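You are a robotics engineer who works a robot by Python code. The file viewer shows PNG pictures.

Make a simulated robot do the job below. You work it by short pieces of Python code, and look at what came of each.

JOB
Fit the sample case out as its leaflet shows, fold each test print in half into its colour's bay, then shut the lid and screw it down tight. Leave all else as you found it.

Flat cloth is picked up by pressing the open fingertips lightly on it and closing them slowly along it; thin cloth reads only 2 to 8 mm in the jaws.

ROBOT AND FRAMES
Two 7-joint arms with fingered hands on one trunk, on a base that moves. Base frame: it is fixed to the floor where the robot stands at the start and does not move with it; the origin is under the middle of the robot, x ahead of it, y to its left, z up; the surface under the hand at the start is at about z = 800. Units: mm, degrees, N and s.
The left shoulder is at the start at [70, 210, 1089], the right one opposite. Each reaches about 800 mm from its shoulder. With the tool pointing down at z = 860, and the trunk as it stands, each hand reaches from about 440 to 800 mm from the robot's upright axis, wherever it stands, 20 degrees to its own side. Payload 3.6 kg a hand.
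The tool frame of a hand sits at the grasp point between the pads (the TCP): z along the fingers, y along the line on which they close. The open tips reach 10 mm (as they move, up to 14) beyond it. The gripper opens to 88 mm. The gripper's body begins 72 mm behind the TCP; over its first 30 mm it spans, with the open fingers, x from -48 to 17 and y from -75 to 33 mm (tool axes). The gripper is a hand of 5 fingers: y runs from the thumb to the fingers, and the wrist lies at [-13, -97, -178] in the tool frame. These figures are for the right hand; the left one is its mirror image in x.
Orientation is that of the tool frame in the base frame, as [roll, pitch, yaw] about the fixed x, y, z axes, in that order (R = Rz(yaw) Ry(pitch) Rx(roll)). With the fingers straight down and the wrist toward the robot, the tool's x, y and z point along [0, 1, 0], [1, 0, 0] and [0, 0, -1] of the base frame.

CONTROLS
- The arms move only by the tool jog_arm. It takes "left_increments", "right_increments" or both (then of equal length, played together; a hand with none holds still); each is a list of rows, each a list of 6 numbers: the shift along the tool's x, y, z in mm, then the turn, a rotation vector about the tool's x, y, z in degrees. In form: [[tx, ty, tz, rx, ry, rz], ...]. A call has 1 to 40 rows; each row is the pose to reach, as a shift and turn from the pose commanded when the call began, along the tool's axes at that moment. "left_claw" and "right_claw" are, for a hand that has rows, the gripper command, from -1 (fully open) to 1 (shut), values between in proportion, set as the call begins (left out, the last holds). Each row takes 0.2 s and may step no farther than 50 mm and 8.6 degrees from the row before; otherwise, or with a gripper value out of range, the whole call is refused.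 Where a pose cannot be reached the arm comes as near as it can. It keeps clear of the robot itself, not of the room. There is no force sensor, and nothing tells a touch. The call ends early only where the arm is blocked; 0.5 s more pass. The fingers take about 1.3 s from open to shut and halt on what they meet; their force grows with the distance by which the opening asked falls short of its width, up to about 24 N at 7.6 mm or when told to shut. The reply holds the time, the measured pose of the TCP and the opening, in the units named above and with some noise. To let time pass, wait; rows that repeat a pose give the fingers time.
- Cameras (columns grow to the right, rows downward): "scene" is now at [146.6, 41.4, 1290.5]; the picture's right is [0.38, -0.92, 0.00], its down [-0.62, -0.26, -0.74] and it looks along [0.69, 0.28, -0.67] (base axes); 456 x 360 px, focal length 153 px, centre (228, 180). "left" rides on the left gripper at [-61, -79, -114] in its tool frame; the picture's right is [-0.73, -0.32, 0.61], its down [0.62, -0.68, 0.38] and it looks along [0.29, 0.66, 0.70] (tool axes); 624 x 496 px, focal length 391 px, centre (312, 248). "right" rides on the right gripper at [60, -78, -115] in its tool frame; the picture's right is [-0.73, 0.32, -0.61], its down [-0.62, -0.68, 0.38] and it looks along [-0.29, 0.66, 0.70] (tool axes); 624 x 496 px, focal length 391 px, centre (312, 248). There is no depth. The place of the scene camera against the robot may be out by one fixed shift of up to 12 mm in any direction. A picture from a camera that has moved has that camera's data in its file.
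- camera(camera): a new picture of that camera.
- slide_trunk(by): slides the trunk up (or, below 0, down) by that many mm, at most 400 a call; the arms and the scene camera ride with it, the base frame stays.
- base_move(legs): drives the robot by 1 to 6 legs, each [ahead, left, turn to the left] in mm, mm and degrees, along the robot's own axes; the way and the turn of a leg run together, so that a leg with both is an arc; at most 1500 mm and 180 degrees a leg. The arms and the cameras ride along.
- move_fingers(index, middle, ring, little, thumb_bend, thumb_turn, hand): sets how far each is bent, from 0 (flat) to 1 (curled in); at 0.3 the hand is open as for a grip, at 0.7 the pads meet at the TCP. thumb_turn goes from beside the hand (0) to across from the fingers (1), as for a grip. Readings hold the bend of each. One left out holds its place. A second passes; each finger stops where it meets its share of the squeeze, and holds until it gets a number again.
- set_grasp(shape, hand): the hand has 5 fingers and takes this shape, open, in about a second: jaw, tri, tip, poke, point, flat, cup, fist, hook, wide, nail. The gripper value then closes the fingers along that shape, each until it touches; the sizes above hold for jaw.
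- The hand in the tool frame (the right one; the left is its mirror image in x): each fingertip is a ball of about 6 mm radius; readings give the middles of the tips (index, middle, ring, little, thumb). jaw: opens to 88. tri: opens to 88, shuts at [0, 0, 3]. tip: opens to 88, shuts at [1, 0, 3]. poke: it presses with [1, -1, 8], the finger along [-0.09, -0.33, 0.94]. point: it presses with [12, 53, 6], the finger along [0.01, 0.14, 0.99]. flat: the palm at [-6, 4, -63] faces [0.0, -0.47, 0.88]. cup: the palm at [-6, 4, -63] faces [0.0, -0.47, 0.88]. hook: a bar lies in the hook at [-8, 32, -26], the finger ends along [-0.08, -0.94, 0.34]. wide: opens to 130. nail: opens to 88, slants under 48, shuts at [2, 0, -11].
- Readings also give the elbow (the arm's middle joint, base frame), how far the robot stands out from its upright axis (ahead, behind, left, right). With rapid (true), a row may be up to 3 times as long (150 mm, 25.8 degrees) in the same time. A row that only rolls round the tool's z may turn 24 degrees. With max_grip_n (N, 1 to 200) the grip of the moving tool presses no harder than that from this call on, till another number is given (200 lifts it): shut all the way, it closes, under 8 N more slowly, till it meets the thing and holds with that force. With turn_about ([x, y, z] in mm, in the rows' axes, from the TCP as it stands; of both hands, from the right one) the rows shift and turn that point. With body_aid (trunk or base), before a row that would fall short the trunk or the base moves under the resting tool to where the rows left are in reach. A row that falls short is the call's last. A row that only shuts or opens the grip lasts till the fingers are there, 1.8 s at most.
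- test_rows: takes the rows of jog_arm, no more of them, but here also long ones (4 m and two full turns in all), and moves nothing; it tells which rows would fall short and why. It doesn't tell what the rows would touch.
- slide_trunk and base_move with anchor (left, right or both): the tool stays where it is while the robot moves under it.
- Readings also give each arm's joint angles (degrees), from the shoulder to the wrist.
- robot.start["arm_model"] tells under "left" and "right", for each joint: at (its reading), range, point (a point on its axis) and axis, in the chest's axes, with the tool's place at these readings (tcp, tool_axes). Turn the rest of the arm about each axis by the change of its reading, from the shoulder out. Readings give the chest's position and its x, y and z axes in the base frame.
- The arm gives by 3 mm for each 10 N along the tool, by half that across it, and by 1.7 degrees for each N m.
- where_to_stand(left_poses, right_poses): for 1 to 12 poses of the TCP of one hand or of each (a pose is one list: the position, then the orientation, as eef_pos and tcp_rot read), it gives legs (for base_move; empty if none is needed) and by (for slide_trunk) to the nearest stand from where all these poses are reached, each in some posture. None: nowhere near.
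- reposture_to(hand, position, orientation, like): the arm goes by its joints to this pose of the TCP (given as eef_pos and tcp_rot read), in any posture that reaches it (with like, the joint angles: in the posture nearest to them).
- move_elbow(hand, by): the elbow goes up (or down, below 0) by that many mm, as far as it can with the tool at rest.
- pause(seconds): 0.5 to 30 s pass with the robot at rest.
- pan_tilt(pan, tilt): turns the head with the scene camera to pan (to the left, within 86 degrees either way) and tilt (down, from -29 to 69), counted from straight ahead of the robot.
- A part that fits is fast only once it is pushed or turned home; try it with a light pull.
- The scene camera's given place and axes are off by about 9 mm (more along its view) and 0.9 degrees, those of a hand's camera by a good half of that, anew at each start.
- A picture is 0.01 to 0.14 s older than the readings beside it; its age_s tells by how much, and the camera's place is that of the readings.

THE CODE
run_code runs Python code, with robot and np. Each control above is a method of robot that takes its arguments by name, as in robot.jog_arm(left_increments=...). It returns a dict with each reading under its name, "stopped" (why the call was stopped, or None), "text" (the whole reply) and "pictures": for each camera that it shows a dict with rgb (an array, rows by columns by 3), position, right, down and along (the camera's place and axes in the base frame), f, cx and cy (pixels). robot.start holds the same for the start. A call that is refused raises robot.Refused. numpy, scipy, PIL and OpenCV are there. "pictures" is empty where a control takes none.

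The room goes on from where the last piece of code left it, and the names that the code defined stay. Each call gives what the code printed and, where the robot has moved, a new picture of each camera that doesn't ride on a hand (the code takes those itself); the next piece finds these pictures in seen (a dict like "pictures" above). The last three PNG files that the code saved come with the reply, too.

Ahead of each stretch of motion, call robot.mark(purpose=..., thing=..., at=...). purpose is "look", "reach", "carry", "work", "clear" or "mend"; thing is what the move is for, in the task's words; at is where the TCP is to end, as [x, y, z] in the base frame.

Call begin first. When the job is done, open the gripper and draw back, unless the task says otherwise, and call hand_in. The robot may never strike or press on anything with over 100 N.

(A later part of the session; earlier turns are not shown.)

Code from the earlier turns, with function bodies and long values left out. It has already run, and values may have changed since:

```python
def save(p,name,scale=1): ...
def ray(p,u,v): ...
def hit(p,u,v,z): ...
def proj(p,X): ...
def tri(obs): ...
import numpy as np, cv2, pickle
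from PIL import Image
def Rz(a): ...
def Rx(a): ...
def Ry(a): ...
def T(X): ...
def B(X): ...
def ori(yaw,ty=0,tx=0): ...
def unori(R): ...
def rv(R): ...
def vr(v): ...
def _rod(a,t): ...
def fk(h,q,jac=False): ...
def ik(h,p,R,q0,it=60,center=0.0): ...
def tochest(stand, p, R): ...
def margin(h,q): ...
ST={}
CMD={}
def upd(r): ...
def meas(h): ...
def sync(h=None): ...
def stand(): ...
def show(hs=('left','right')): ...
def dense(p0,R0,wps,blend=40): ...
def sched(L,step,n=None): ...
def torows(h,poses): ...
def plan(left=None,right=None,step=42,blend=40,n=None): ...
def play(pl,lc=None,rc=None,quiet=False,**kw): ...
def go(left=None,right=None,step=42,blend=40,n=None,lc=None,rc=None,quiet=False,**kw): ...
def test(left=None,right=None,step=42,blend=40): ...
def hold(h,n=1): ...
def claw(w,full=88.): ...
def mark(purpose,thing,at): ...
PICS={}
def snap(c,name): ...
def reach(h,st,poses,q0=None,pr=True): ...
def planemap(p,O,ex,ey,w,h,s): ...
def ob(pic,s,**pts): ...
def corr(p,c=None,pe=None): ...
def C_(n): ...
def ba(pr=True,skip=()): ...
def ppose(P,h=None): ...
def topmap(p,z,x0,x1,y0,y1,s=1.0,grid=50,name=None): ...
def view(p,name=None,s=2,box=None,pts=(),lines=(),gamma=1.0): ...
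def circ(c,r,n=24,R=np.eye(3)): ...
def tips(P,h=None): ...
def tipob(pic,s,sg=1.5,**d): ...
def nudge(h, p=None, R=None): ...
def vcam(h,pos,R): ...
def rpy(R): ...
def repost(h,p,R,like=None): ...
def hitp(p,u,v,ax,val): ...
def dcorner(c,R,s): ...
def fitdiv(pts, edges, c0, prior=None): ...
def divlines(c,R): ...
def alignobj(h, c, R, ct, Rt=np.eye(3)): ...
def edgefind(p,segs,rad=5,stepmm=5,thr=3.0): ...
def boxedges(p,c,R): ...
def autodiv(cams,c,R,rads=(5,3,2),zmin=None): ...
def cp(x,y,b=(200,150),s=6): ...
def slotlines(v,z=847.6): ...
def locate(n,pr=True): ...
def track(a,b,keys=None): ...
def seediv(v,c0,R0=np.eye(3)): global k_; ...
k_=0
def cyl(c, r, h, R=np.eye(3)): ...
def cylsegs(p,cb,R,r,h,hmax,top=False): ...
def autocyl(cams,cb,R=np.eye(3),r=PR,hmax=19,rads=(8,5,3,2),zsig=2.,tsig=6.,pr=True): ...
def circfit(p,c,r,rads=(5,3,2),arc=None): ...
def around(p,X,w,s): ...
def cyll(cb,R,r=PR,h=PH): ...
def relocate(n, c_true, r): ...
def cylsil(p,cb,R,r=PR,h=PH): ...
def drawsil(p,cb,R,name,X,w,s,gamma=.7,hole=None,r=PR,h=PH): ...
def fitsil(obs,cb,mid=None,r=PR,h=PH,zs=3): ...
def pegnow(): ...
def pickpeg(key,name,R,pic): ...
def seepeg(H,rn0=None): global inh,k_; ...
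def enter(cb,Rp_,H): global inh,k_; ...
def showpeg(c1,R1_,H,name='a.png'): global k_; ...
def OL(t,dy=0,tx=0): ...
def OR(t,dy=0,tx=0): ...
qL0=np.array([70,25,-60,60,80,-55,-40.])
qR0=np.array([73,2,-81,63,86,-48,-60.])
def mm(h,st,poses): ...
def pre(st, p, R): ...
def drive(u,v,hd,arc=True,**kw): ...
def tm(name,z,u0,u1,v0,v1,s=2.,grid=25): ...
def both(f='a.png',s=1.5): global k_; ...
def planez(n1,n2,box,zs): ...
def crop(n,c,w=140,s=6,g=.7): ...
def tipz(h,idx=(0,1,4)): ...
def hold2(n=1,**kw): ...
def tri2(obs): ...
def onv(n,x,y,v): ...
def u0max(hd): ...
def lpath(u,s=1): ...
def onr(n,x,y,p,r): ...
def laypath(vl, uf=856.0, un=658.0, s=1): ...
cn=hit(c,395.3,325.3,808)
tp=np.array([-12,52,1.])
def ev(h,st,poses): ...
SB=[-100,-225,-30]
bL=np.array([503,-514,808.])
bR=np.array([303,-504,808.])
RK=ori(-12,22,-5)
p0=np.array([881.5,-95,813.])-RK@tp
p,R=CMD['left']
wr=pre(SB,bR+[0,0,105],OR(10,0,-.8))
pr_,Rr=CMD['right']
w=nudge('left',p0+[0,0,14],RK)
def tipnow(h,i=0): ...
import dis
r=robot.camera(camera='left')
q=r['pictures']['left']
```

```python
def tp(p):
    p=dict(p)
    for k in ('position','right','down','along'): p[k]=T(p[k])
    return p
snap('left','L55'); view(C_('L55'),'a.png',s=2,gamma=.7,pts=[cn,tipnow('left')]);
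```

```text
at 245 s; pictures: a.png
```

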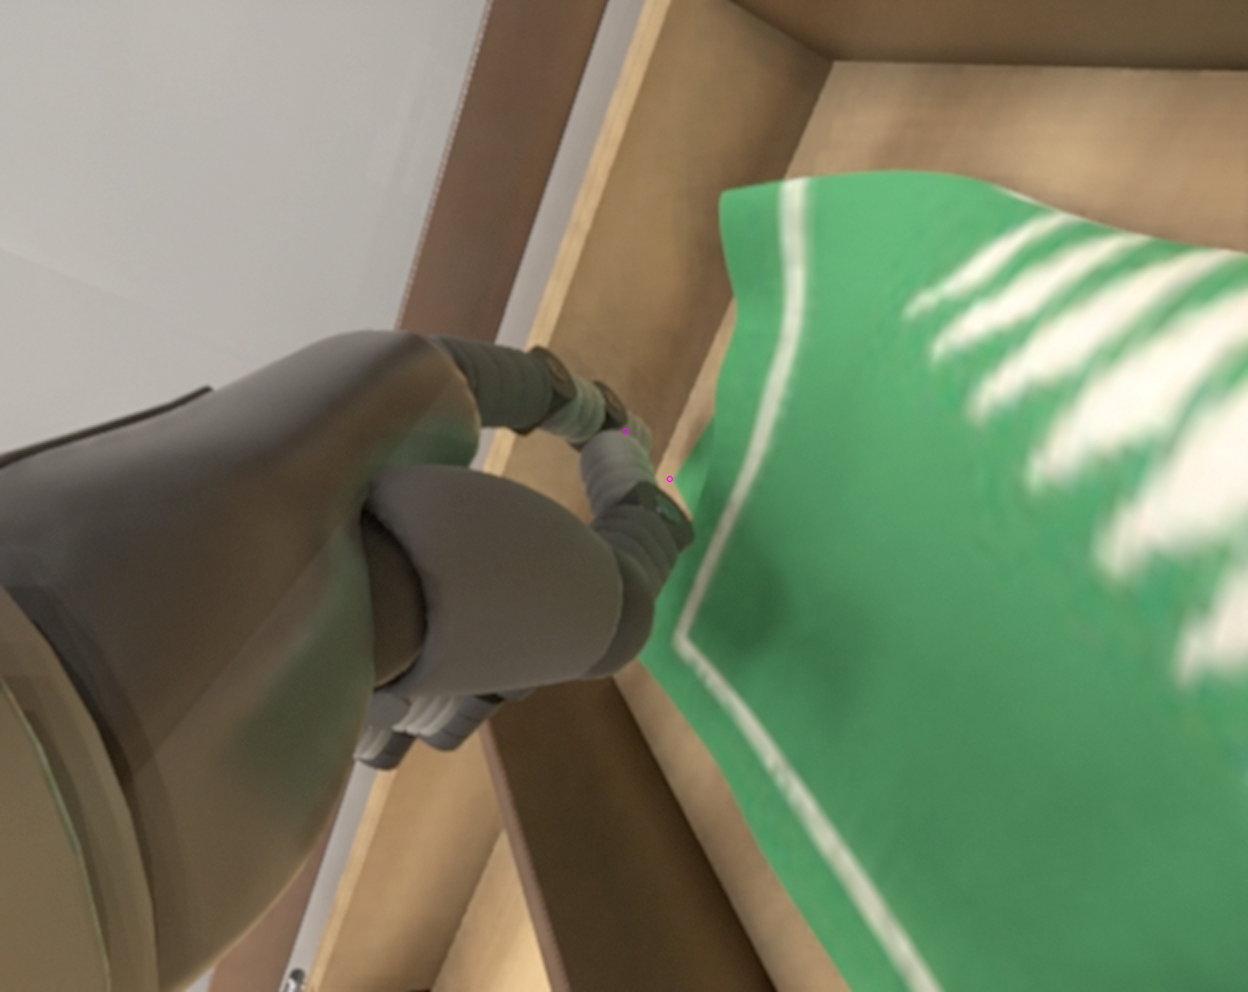

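```python
p,R=CMD['left']; d=np.array([881.,-95.5,812.])-tipnow('left')
play({'left':[(p+d+[0,0,6],R),(p+d,R)]})
print(tipnow('left'))
p,R=CMD['left']
play({'left':[(p+[0,k,0],R) for k in (3,6,9,12,15)]})
print(tipnow('left'))
snap('left','L56'); view(C_('L56'),'a.png',s=4,box=(240,130,480,380),gamma=.7,pts=[cn,tipnow('left')]);
```

```text
left [832.7 -71.3 813.9] [-12.3  21.8  -4.9] w 80.8 dcmd [-0.7  7.1 -1.2] [ 0.4  0.2 -0.6] q [67, 26, -68, 62, 25, -67, 35] elb [492. 101. 987.]
t 246.2 stand [  82.1 -118.6  -16.  1089. ] stopped None
[881.63 -95.66 813.35]
left [832.3 -55.9 814. ] [-12.4  21.7  -5.1] w 80.8 dcmd [-1.1  7.5 -1.1] [ 0.2  0.  -0.8] q [66, 29, -67, 64, 25, -67, 35] elb [489. 115. 983.]
t 247.7 stand [  81.9 -118.7  -16.  1089. ] stopped None
[879.63 -77.98 814.02]
at 248 s; pictures: scene, a.png
```

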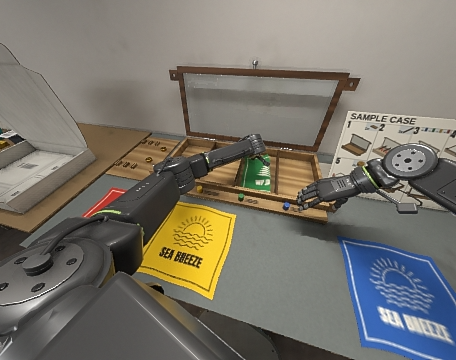

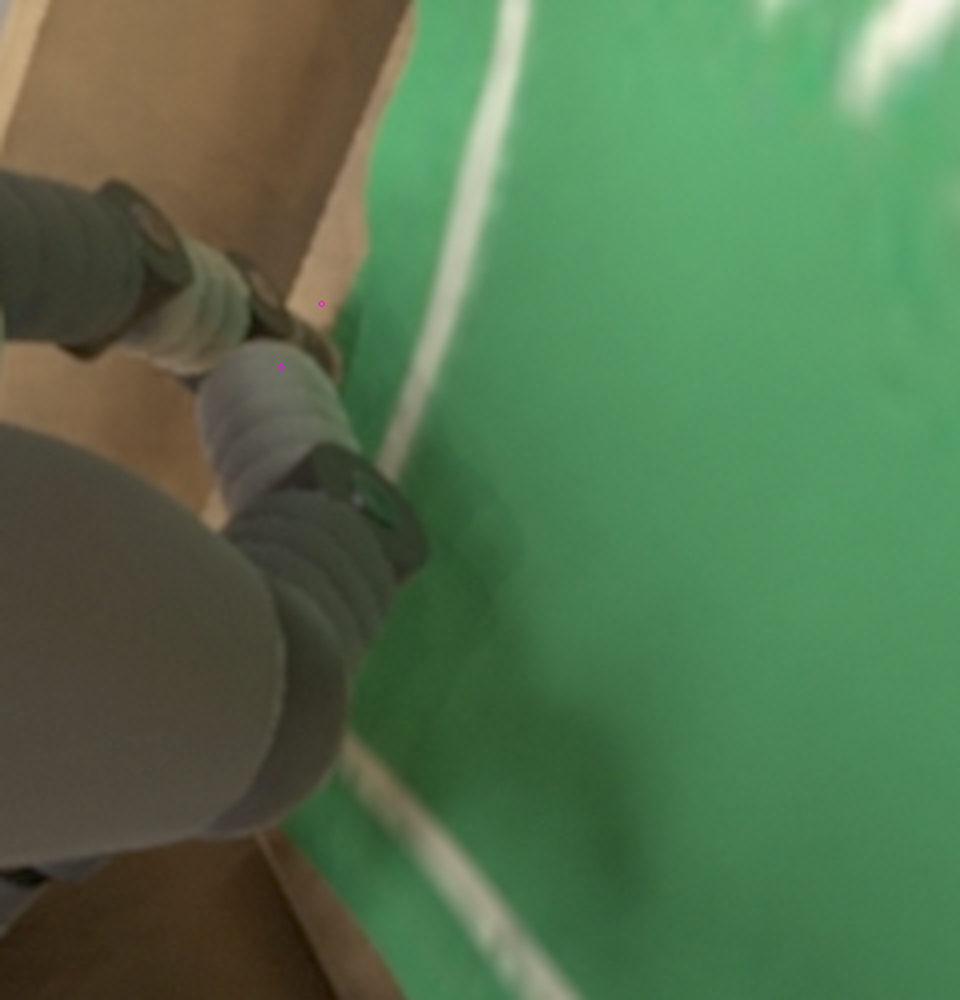

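```python
snap('scene','S56')
ims=[tm(n,808,840,910,-150,-30,s=6,grid=10) for n in ('L55','L56')]
Image.fromarray((255*(np.hstack(ims)/255.)**.7).astype(np.uint8)).save('a.png')
view(C_('L56'),'b.png',s=12,box=(290,170,370,260),gamma=.6);
```

```text
at 248 s; pictures: a.png, b.png
```

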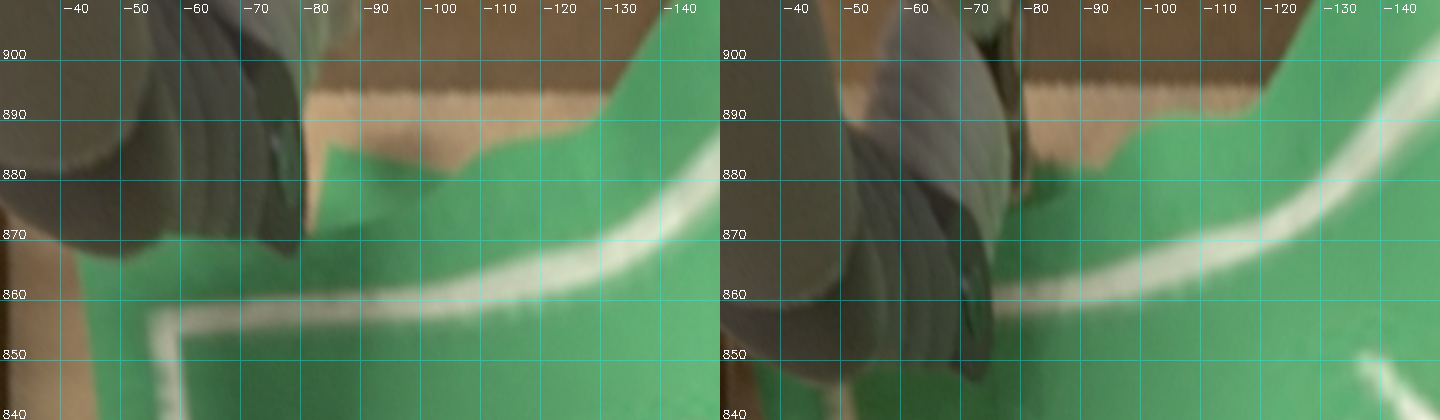

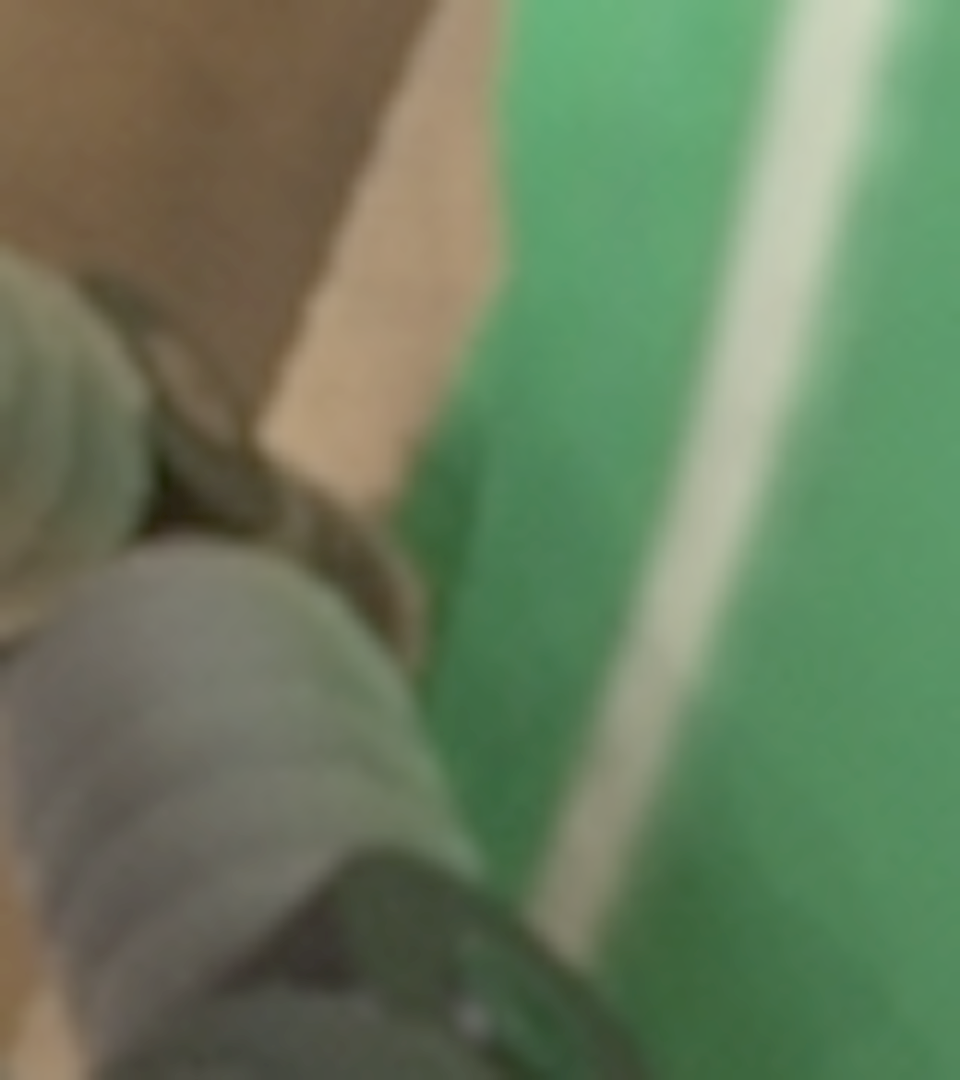

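```python
ims=[tm(n,811,600,920,-210,-10,s=2.5,grid=20) for n in ('Sc29','S56','L55','L56')]
Image.fromarray(np.hstack(ims)).save('a.png')
```

```text
at 248 s; pictures: a.png
```

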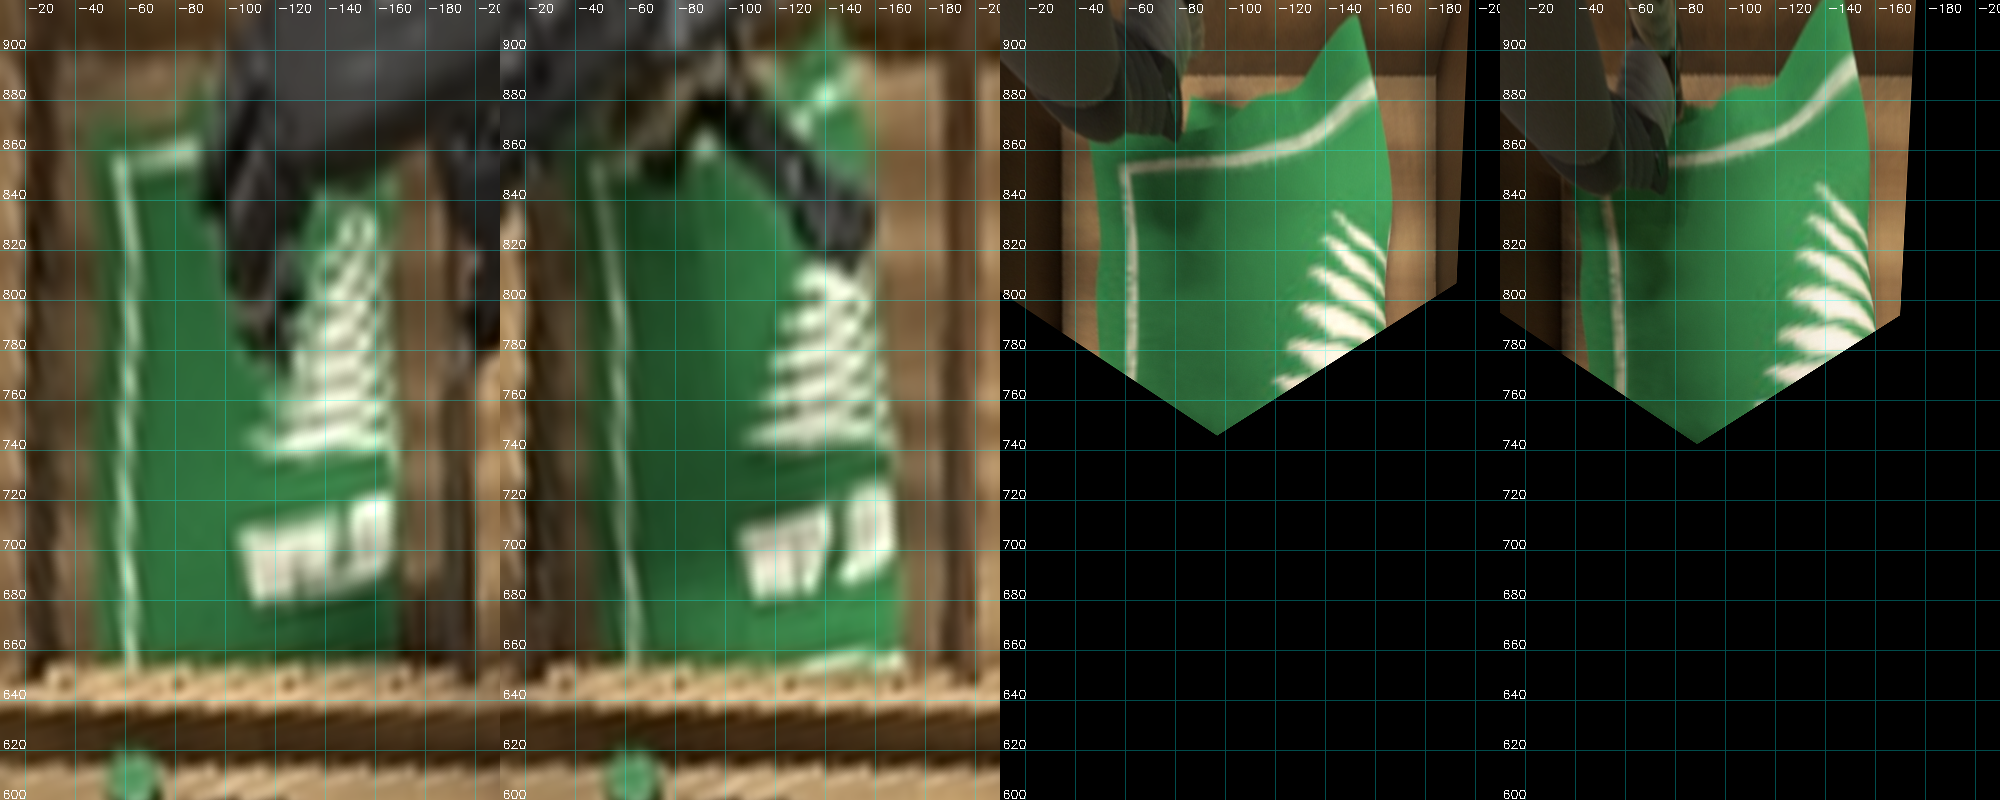

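```python
p,R=CMD['left']
play({'left':[(p+[0,k,0],R) for k in (3,6,9,12)]})
print(tipnow('left'))
snap('left','L57'); snap('scene','S57')
ims=[tm(n,811,600,920,-210,-10,s=2.5,grid=20) for n in ('S56','S57','L56','L57')]
Image.fromarray(np.hstack(ims)).save('a.png'); view(C_('L57'),'b.png',s=2,gamma=.7);
```

```text
left [830.5 -44.1 813.8] [-12.5  21.8  -5. ] w 0.0 dcmd [-2.9  7.4 -1.3] [ 0.3  0.1 -0.8] q [66, 31, -67, 65, 26, -67, 34] elb [488. 120. 987.]
t 248.8 stand [  81.7 -118.8  -16.  1089. ] stopped None
[879.16 -68.61 813.72]
at 249 s; pictures: scene, a.png, b.png
```

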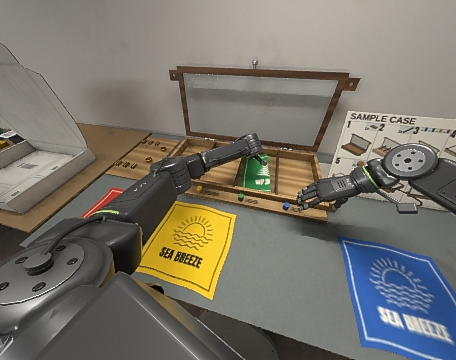

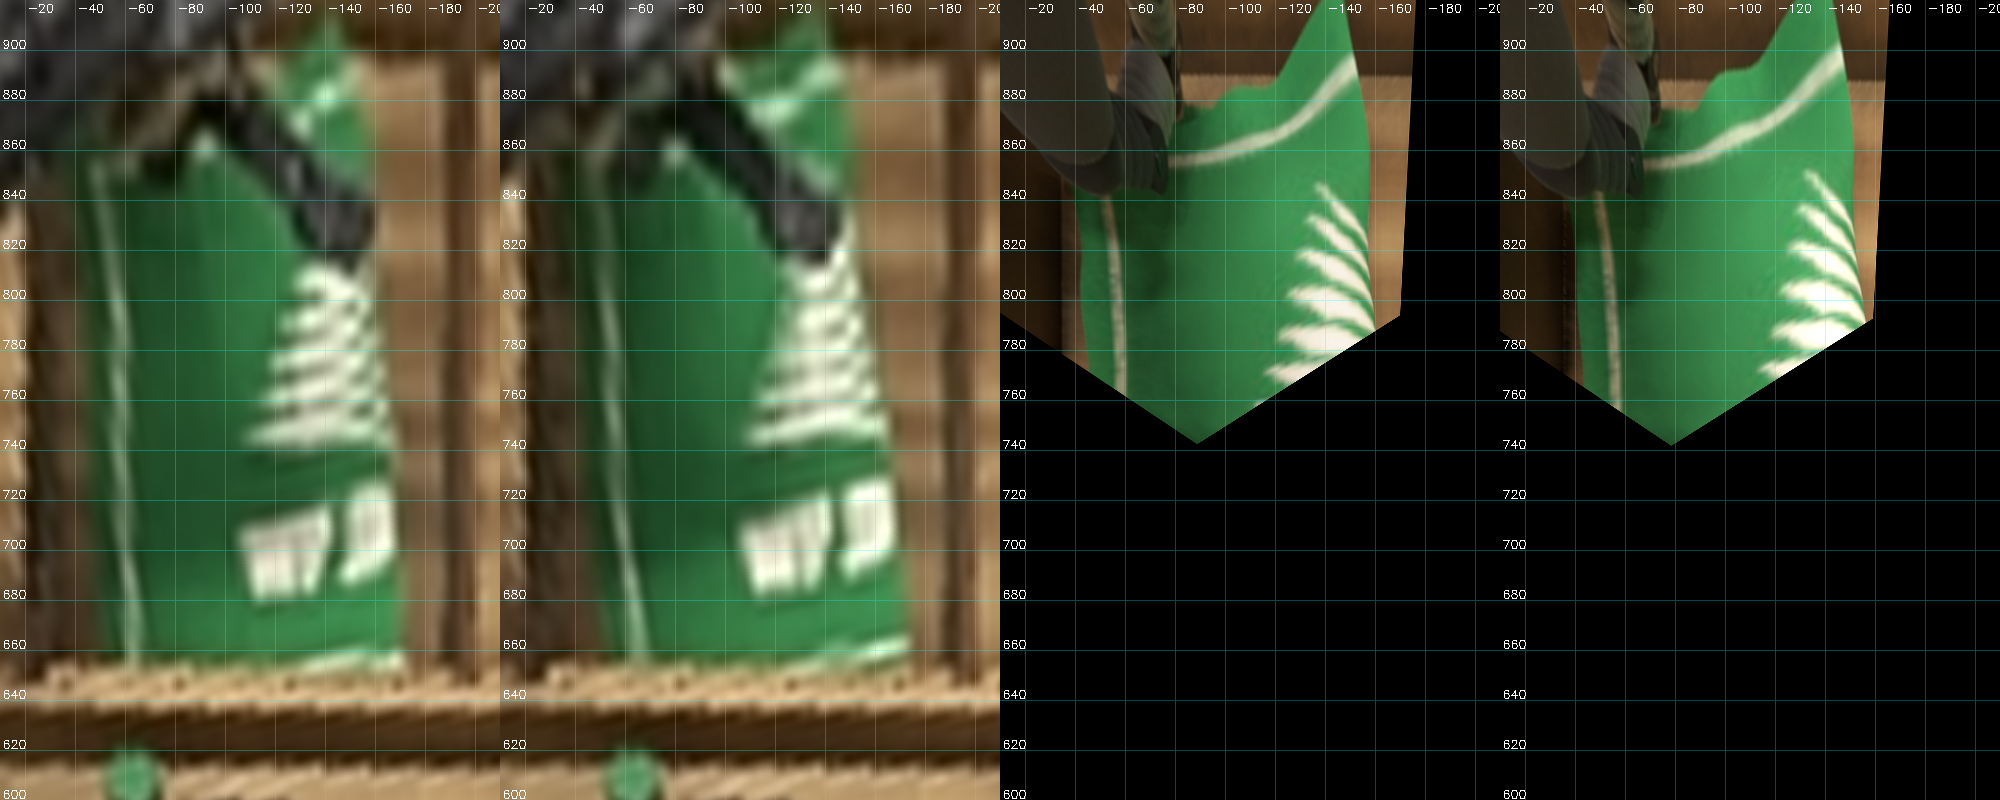

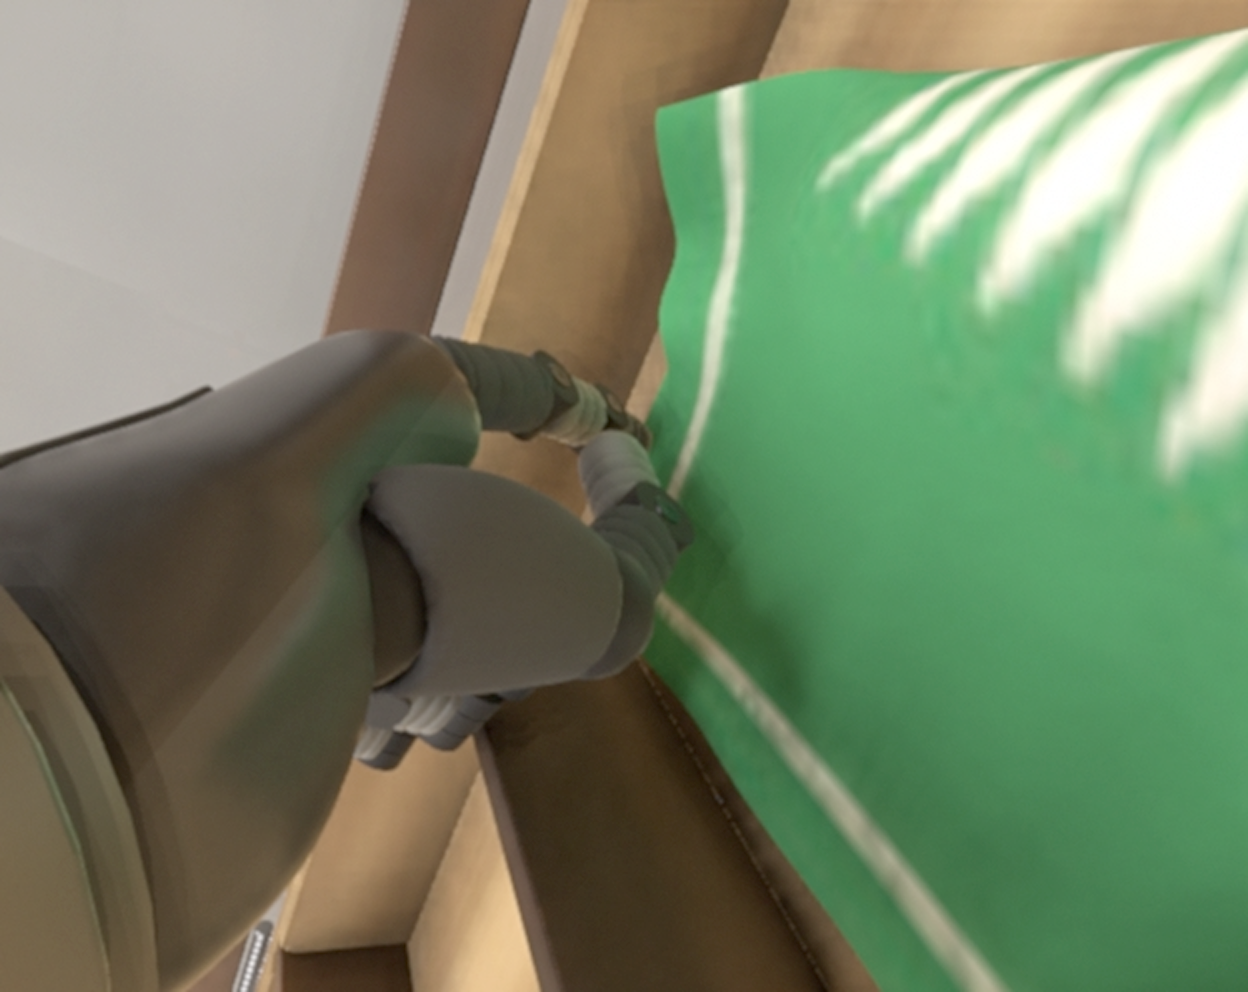

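```python
p,R=CMD['left']
go(left=[(p+[-1,-2,14],R),(p+[-10,-30,48],R),(p+[-25,-85,52],R)],step=25,blend=12)
print(tipnow('left'))
both()
snap('scene','S58')
ims=[tm(n,811,600,920,-210,-10,s=2.5,grid=20) for n in ('S58','Lc%d'%k_)]
Image.fromarray(np.hstack(ims)).save('b.png')
```

```text
left [ 810.4 -129.5  865.5] [-12.2  21.9  -4.9] w 0.0 dcmd [ 2.   6.9 -1.6] [ 0.4  0.2 -0.5] q [72, 21, -68, 66, 26, -78, 38] elb [ 500.   68. 1005.]
t 250.6 stand [  81.6 -118.3  -16.  1088.2] stopped None
[ 859.3  -152.47  865.28]
pics 32
at 251 s; pictures: scene, a.png, b.png
```

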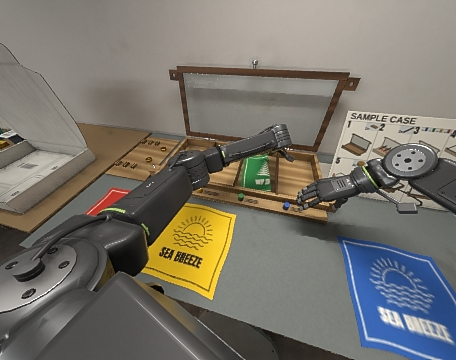

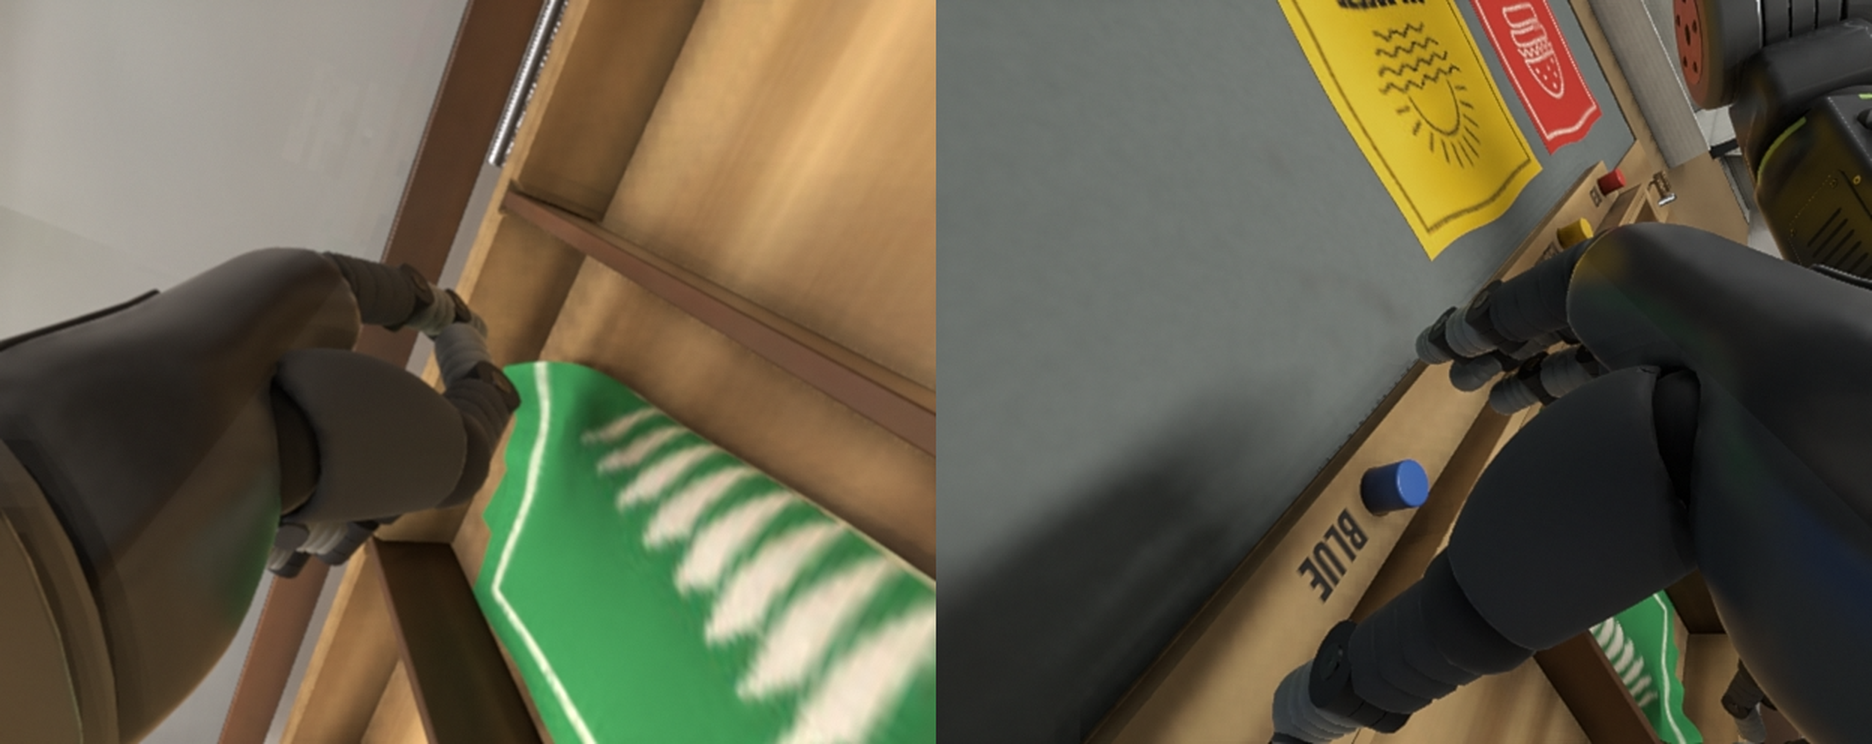

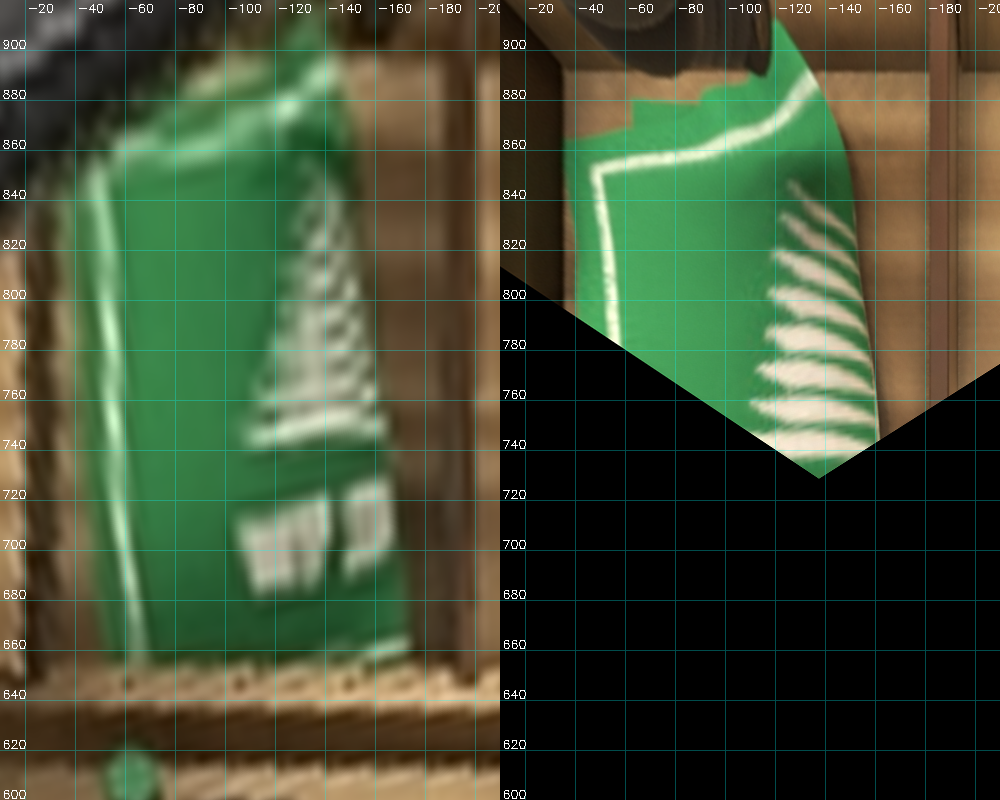

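```python
mark('reach','blue print',bL)
RLb=OL(15,0,-.8); RRb=OR(10,0,-.8)
wl=pre(SB,bL+[0,0,105],RLb)
p,R=CMD['left']
r=test(left=[(p+[-15,-25,30],ori(-25,21,-4)),wl])
if 'every row' in r['text']:
    go(left=[(p+[-15,-25,30],ori(-25,21,-4)),wl],blend=20,quiet=True)
    upd(robot.set_grasp(shape='jaw',hand='left'))
    drive(*SB); show()
    both()
    ims=[tm(n,801,250,600,-675,-350) for n in ('Lc%d'%k_,'Rc%d'%k_)]
    Image.fromarray(np.hstack(ims)).save('b.png')
```

```text
every row is in reach
left fingertips at the last pose, as now bent (base frame): [[778.0, 163.0, 907.0], [739.0, 208.0, 958.0], [744.0, 218.0, 966.0], [751.0, 224.0, 972.0], [752.0, 174.0, 928.0]]
stand [ -95.75 -226.36  -30.5  1088.9 ]
left [ 501.9 -516.8  909.9] [-91.   14.7  -0.4] w 79.2 dcmd [-0.6  6.4 -3.6] [ 0.4  0.3 -0.3] q [74, 21, -62, 70, 67, -65, -23] elb [ 357. -154. 1022.]
right [ 301.5 -513.1  909.1] [88.9 -9.4 -0.8] w 82.0 dcmd [ 1.6 -1.3 -4.3] [ 0.1  0.6 -0.6] q [85, 35, -83, 92, 117, -70, -71] elb [   0. -710. 1068.]
t 256.2 stand [ -95.7 -226.4  -30.5 1088.9] stopped None
pics 33
at 257 s; pictures: scene, a.png, b.png
```

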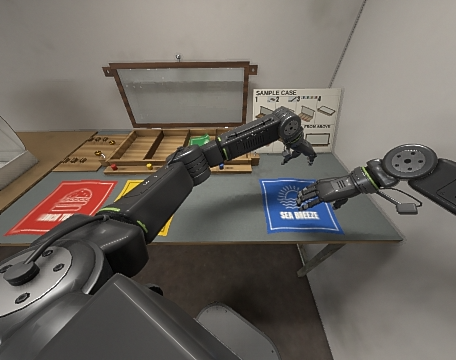

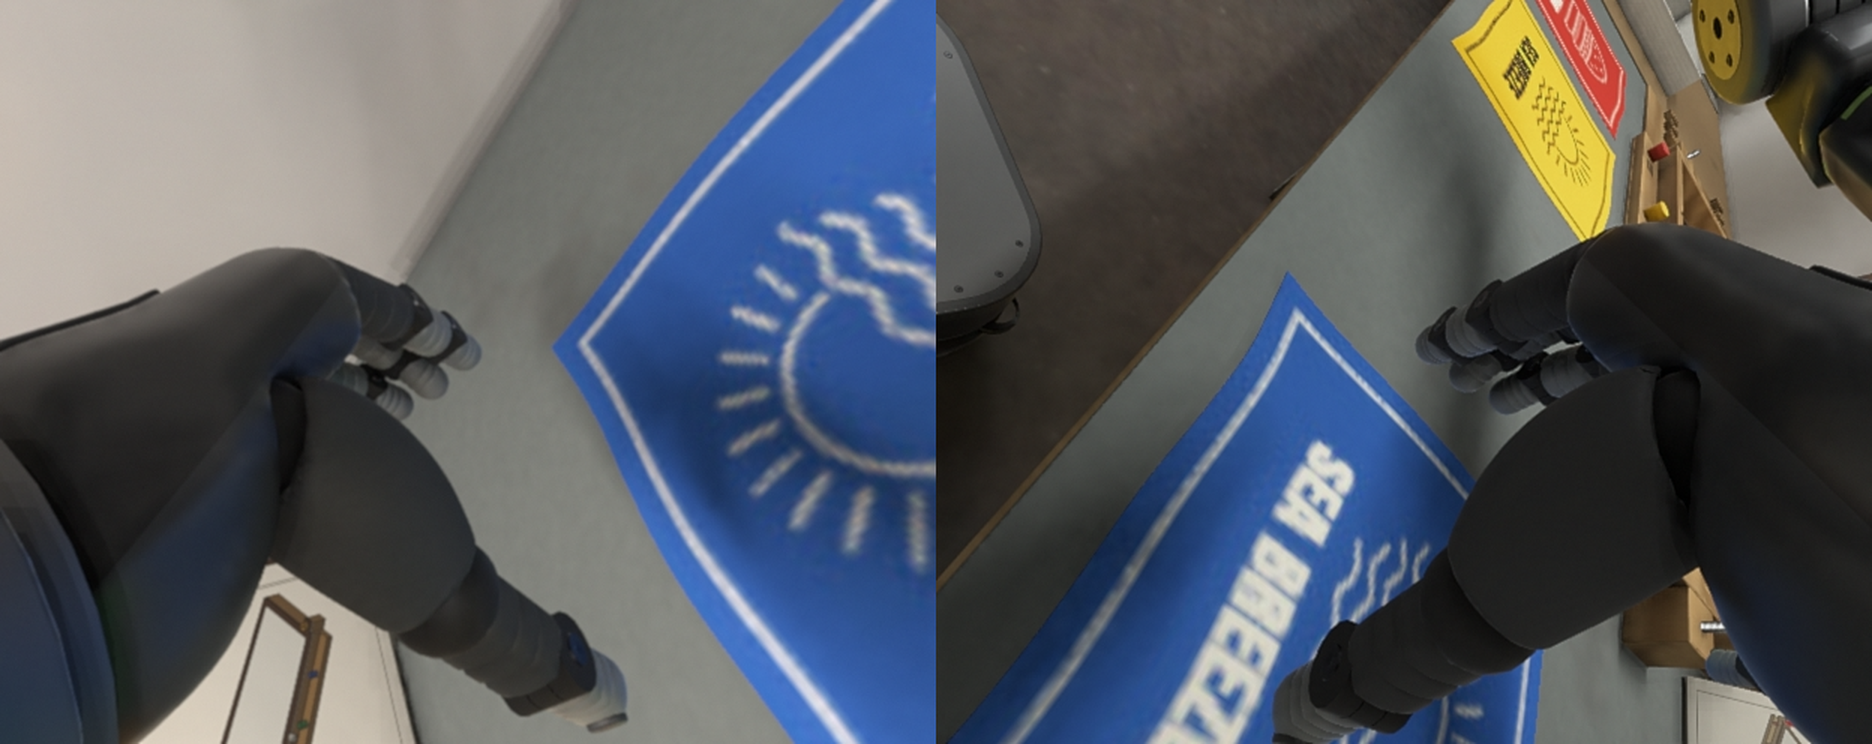

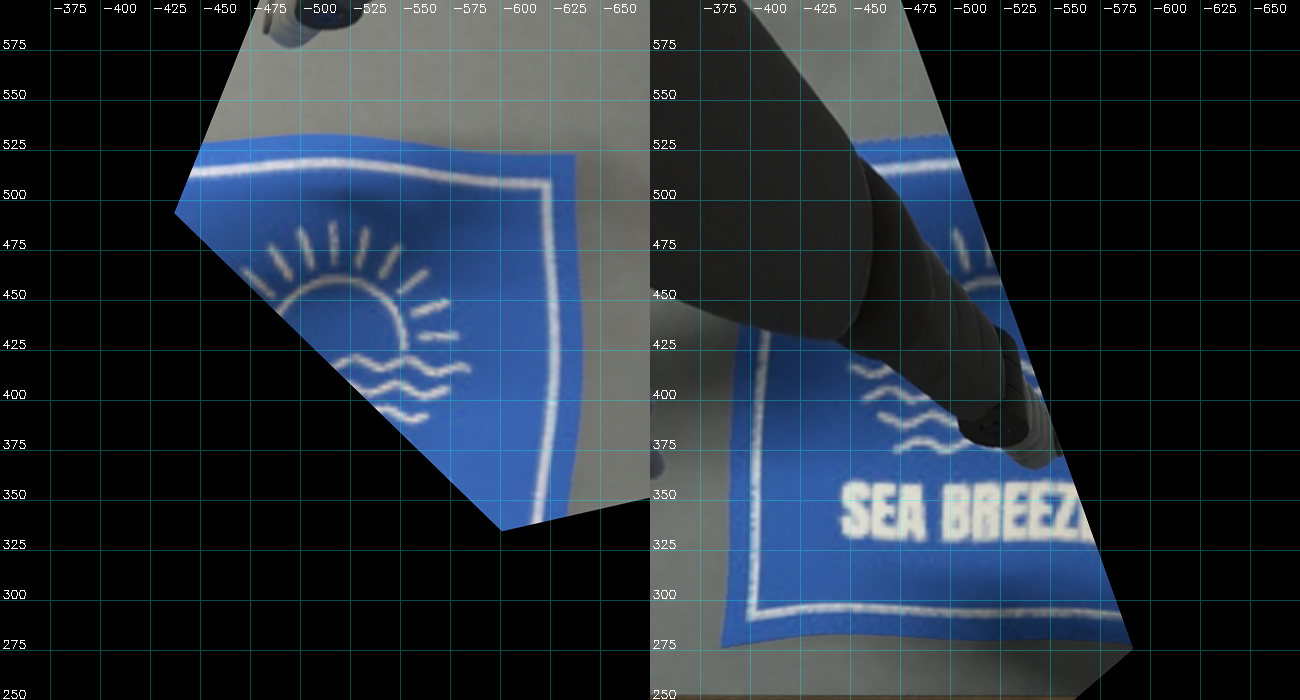

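```python
bL=np.array([503,-515,808.]); bR=np.array([303,-510,808.])
def land(cL,cR,RL,RR,wL=56):
    wl=nudge('left',cL+[0,0,14],RL); wr=nudge('right',cR+[0,0,9],RR)
    go(left=[wl],right=[wr],step=30,lc=claw(wL),rc=-1,max_grip_n=200,quiet=True)
    wl=nudge('left',cL+[0,0,9],RL); wr=nudge('right',cR+[0,0,-.2],RR)
    play({'left':[(wl[0]+[0,0,2],wl[1]),wl],'right':[(wr[0]+[0,0,4],wr[1]),wr]})
    print(tipz('left'),tipz('right'))
RRb=OR(12,0,-.9)
land(bL,bR,RLb,RRb)
mark('work','blue print',bR)
play({'right':[CMD['right']]},rc=claw(62),quiet=True)
play({'right':[CMD['right']]},rc=claw(42))
print(tipz('right'))
both()
```

```text
left [ 503.5 -515.1  818.5] [-89.9  15.1  -0.8] w 54.8 dcmd [-1.2  5.8 -2.3] [ 0.3  0.1 -0.5] q [65, 21, -63, 68, 62, -56, -24] elb [ 347. -148.  975.]
right [ 303.7 -510.6  809.2] [ 90.  -12.2  -0.9] w 82.3 dcmd [ 1.2 -1.6 -4.4] [ 0.3  0.5 -0.5] q [75, 34, -86, 90, 111, -61, -80] elb [   1. -702. 1021.]
t 260.8 stand [ -96.4 -227.7  -30.5 1088.3] stopped None
[[499.6, -549.2, 814.4], [513.7, -550.4, 818.9], [503.9, -480.5, 816.1]] [[299.6, -462.4, 806.2], [313.1, -460.1, 807.7], [303.4, -560.8, 807.2]]
right [ 303.3 -511.   810.5] [ 90.  -12.3  -0.9] w 38.2 dcmd [ 0.9 -2.  -3.1] [ 0.3  0.4 -0.5] q [75, 34, -86, 90, 111, -61, -80] elb [   2. -705. 1018.]
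t 262.4 stand [ -96.8 -227.5  -30.5 1088.3] stopped None
[[298.5, -485.9, 807.1], [313.0, -483.7, 810.2], [304.4, -533.5, 808.8]]
pics 34
at 263 s; pictures: scene, a.png
```

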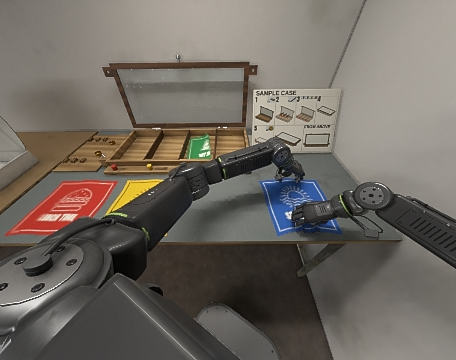

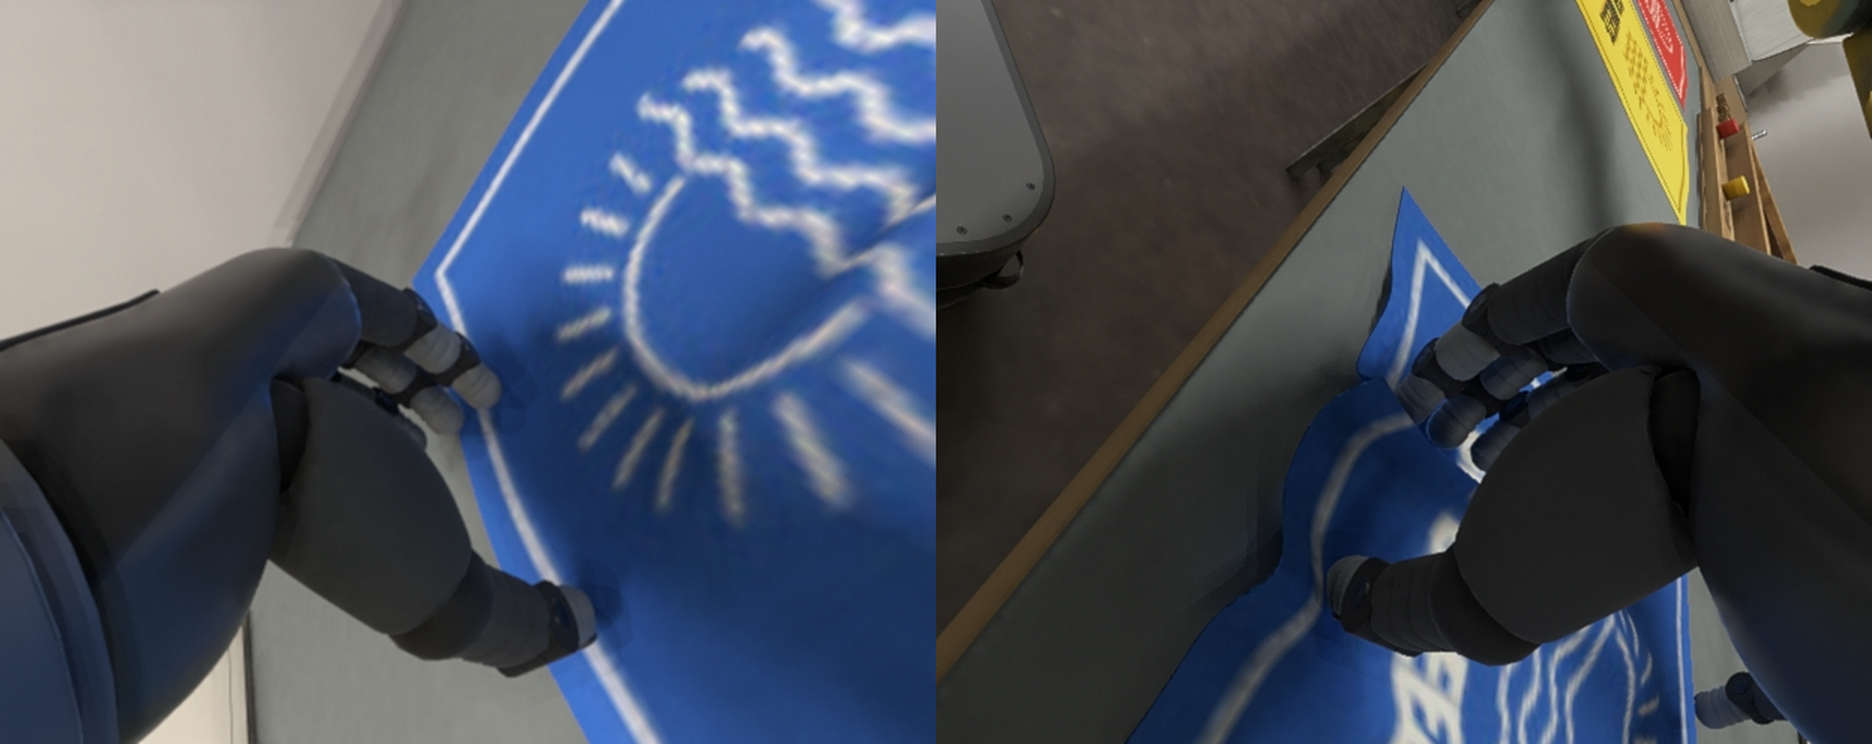

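```python
ims=[tm(n,801,250,600,-675,-350) for n in ('Lc%d'%k_,'Rc%d'%k_,'Sc%d'%k_)]
Image.fromarray(np.hstack(ims)).save('a.png'); view(C_('Rc%d'%k_),'b.png',s=4,box=(130,110,500,496),gamma=.55);
```

```text
at 263 s; pictures: a.png, b.png
```

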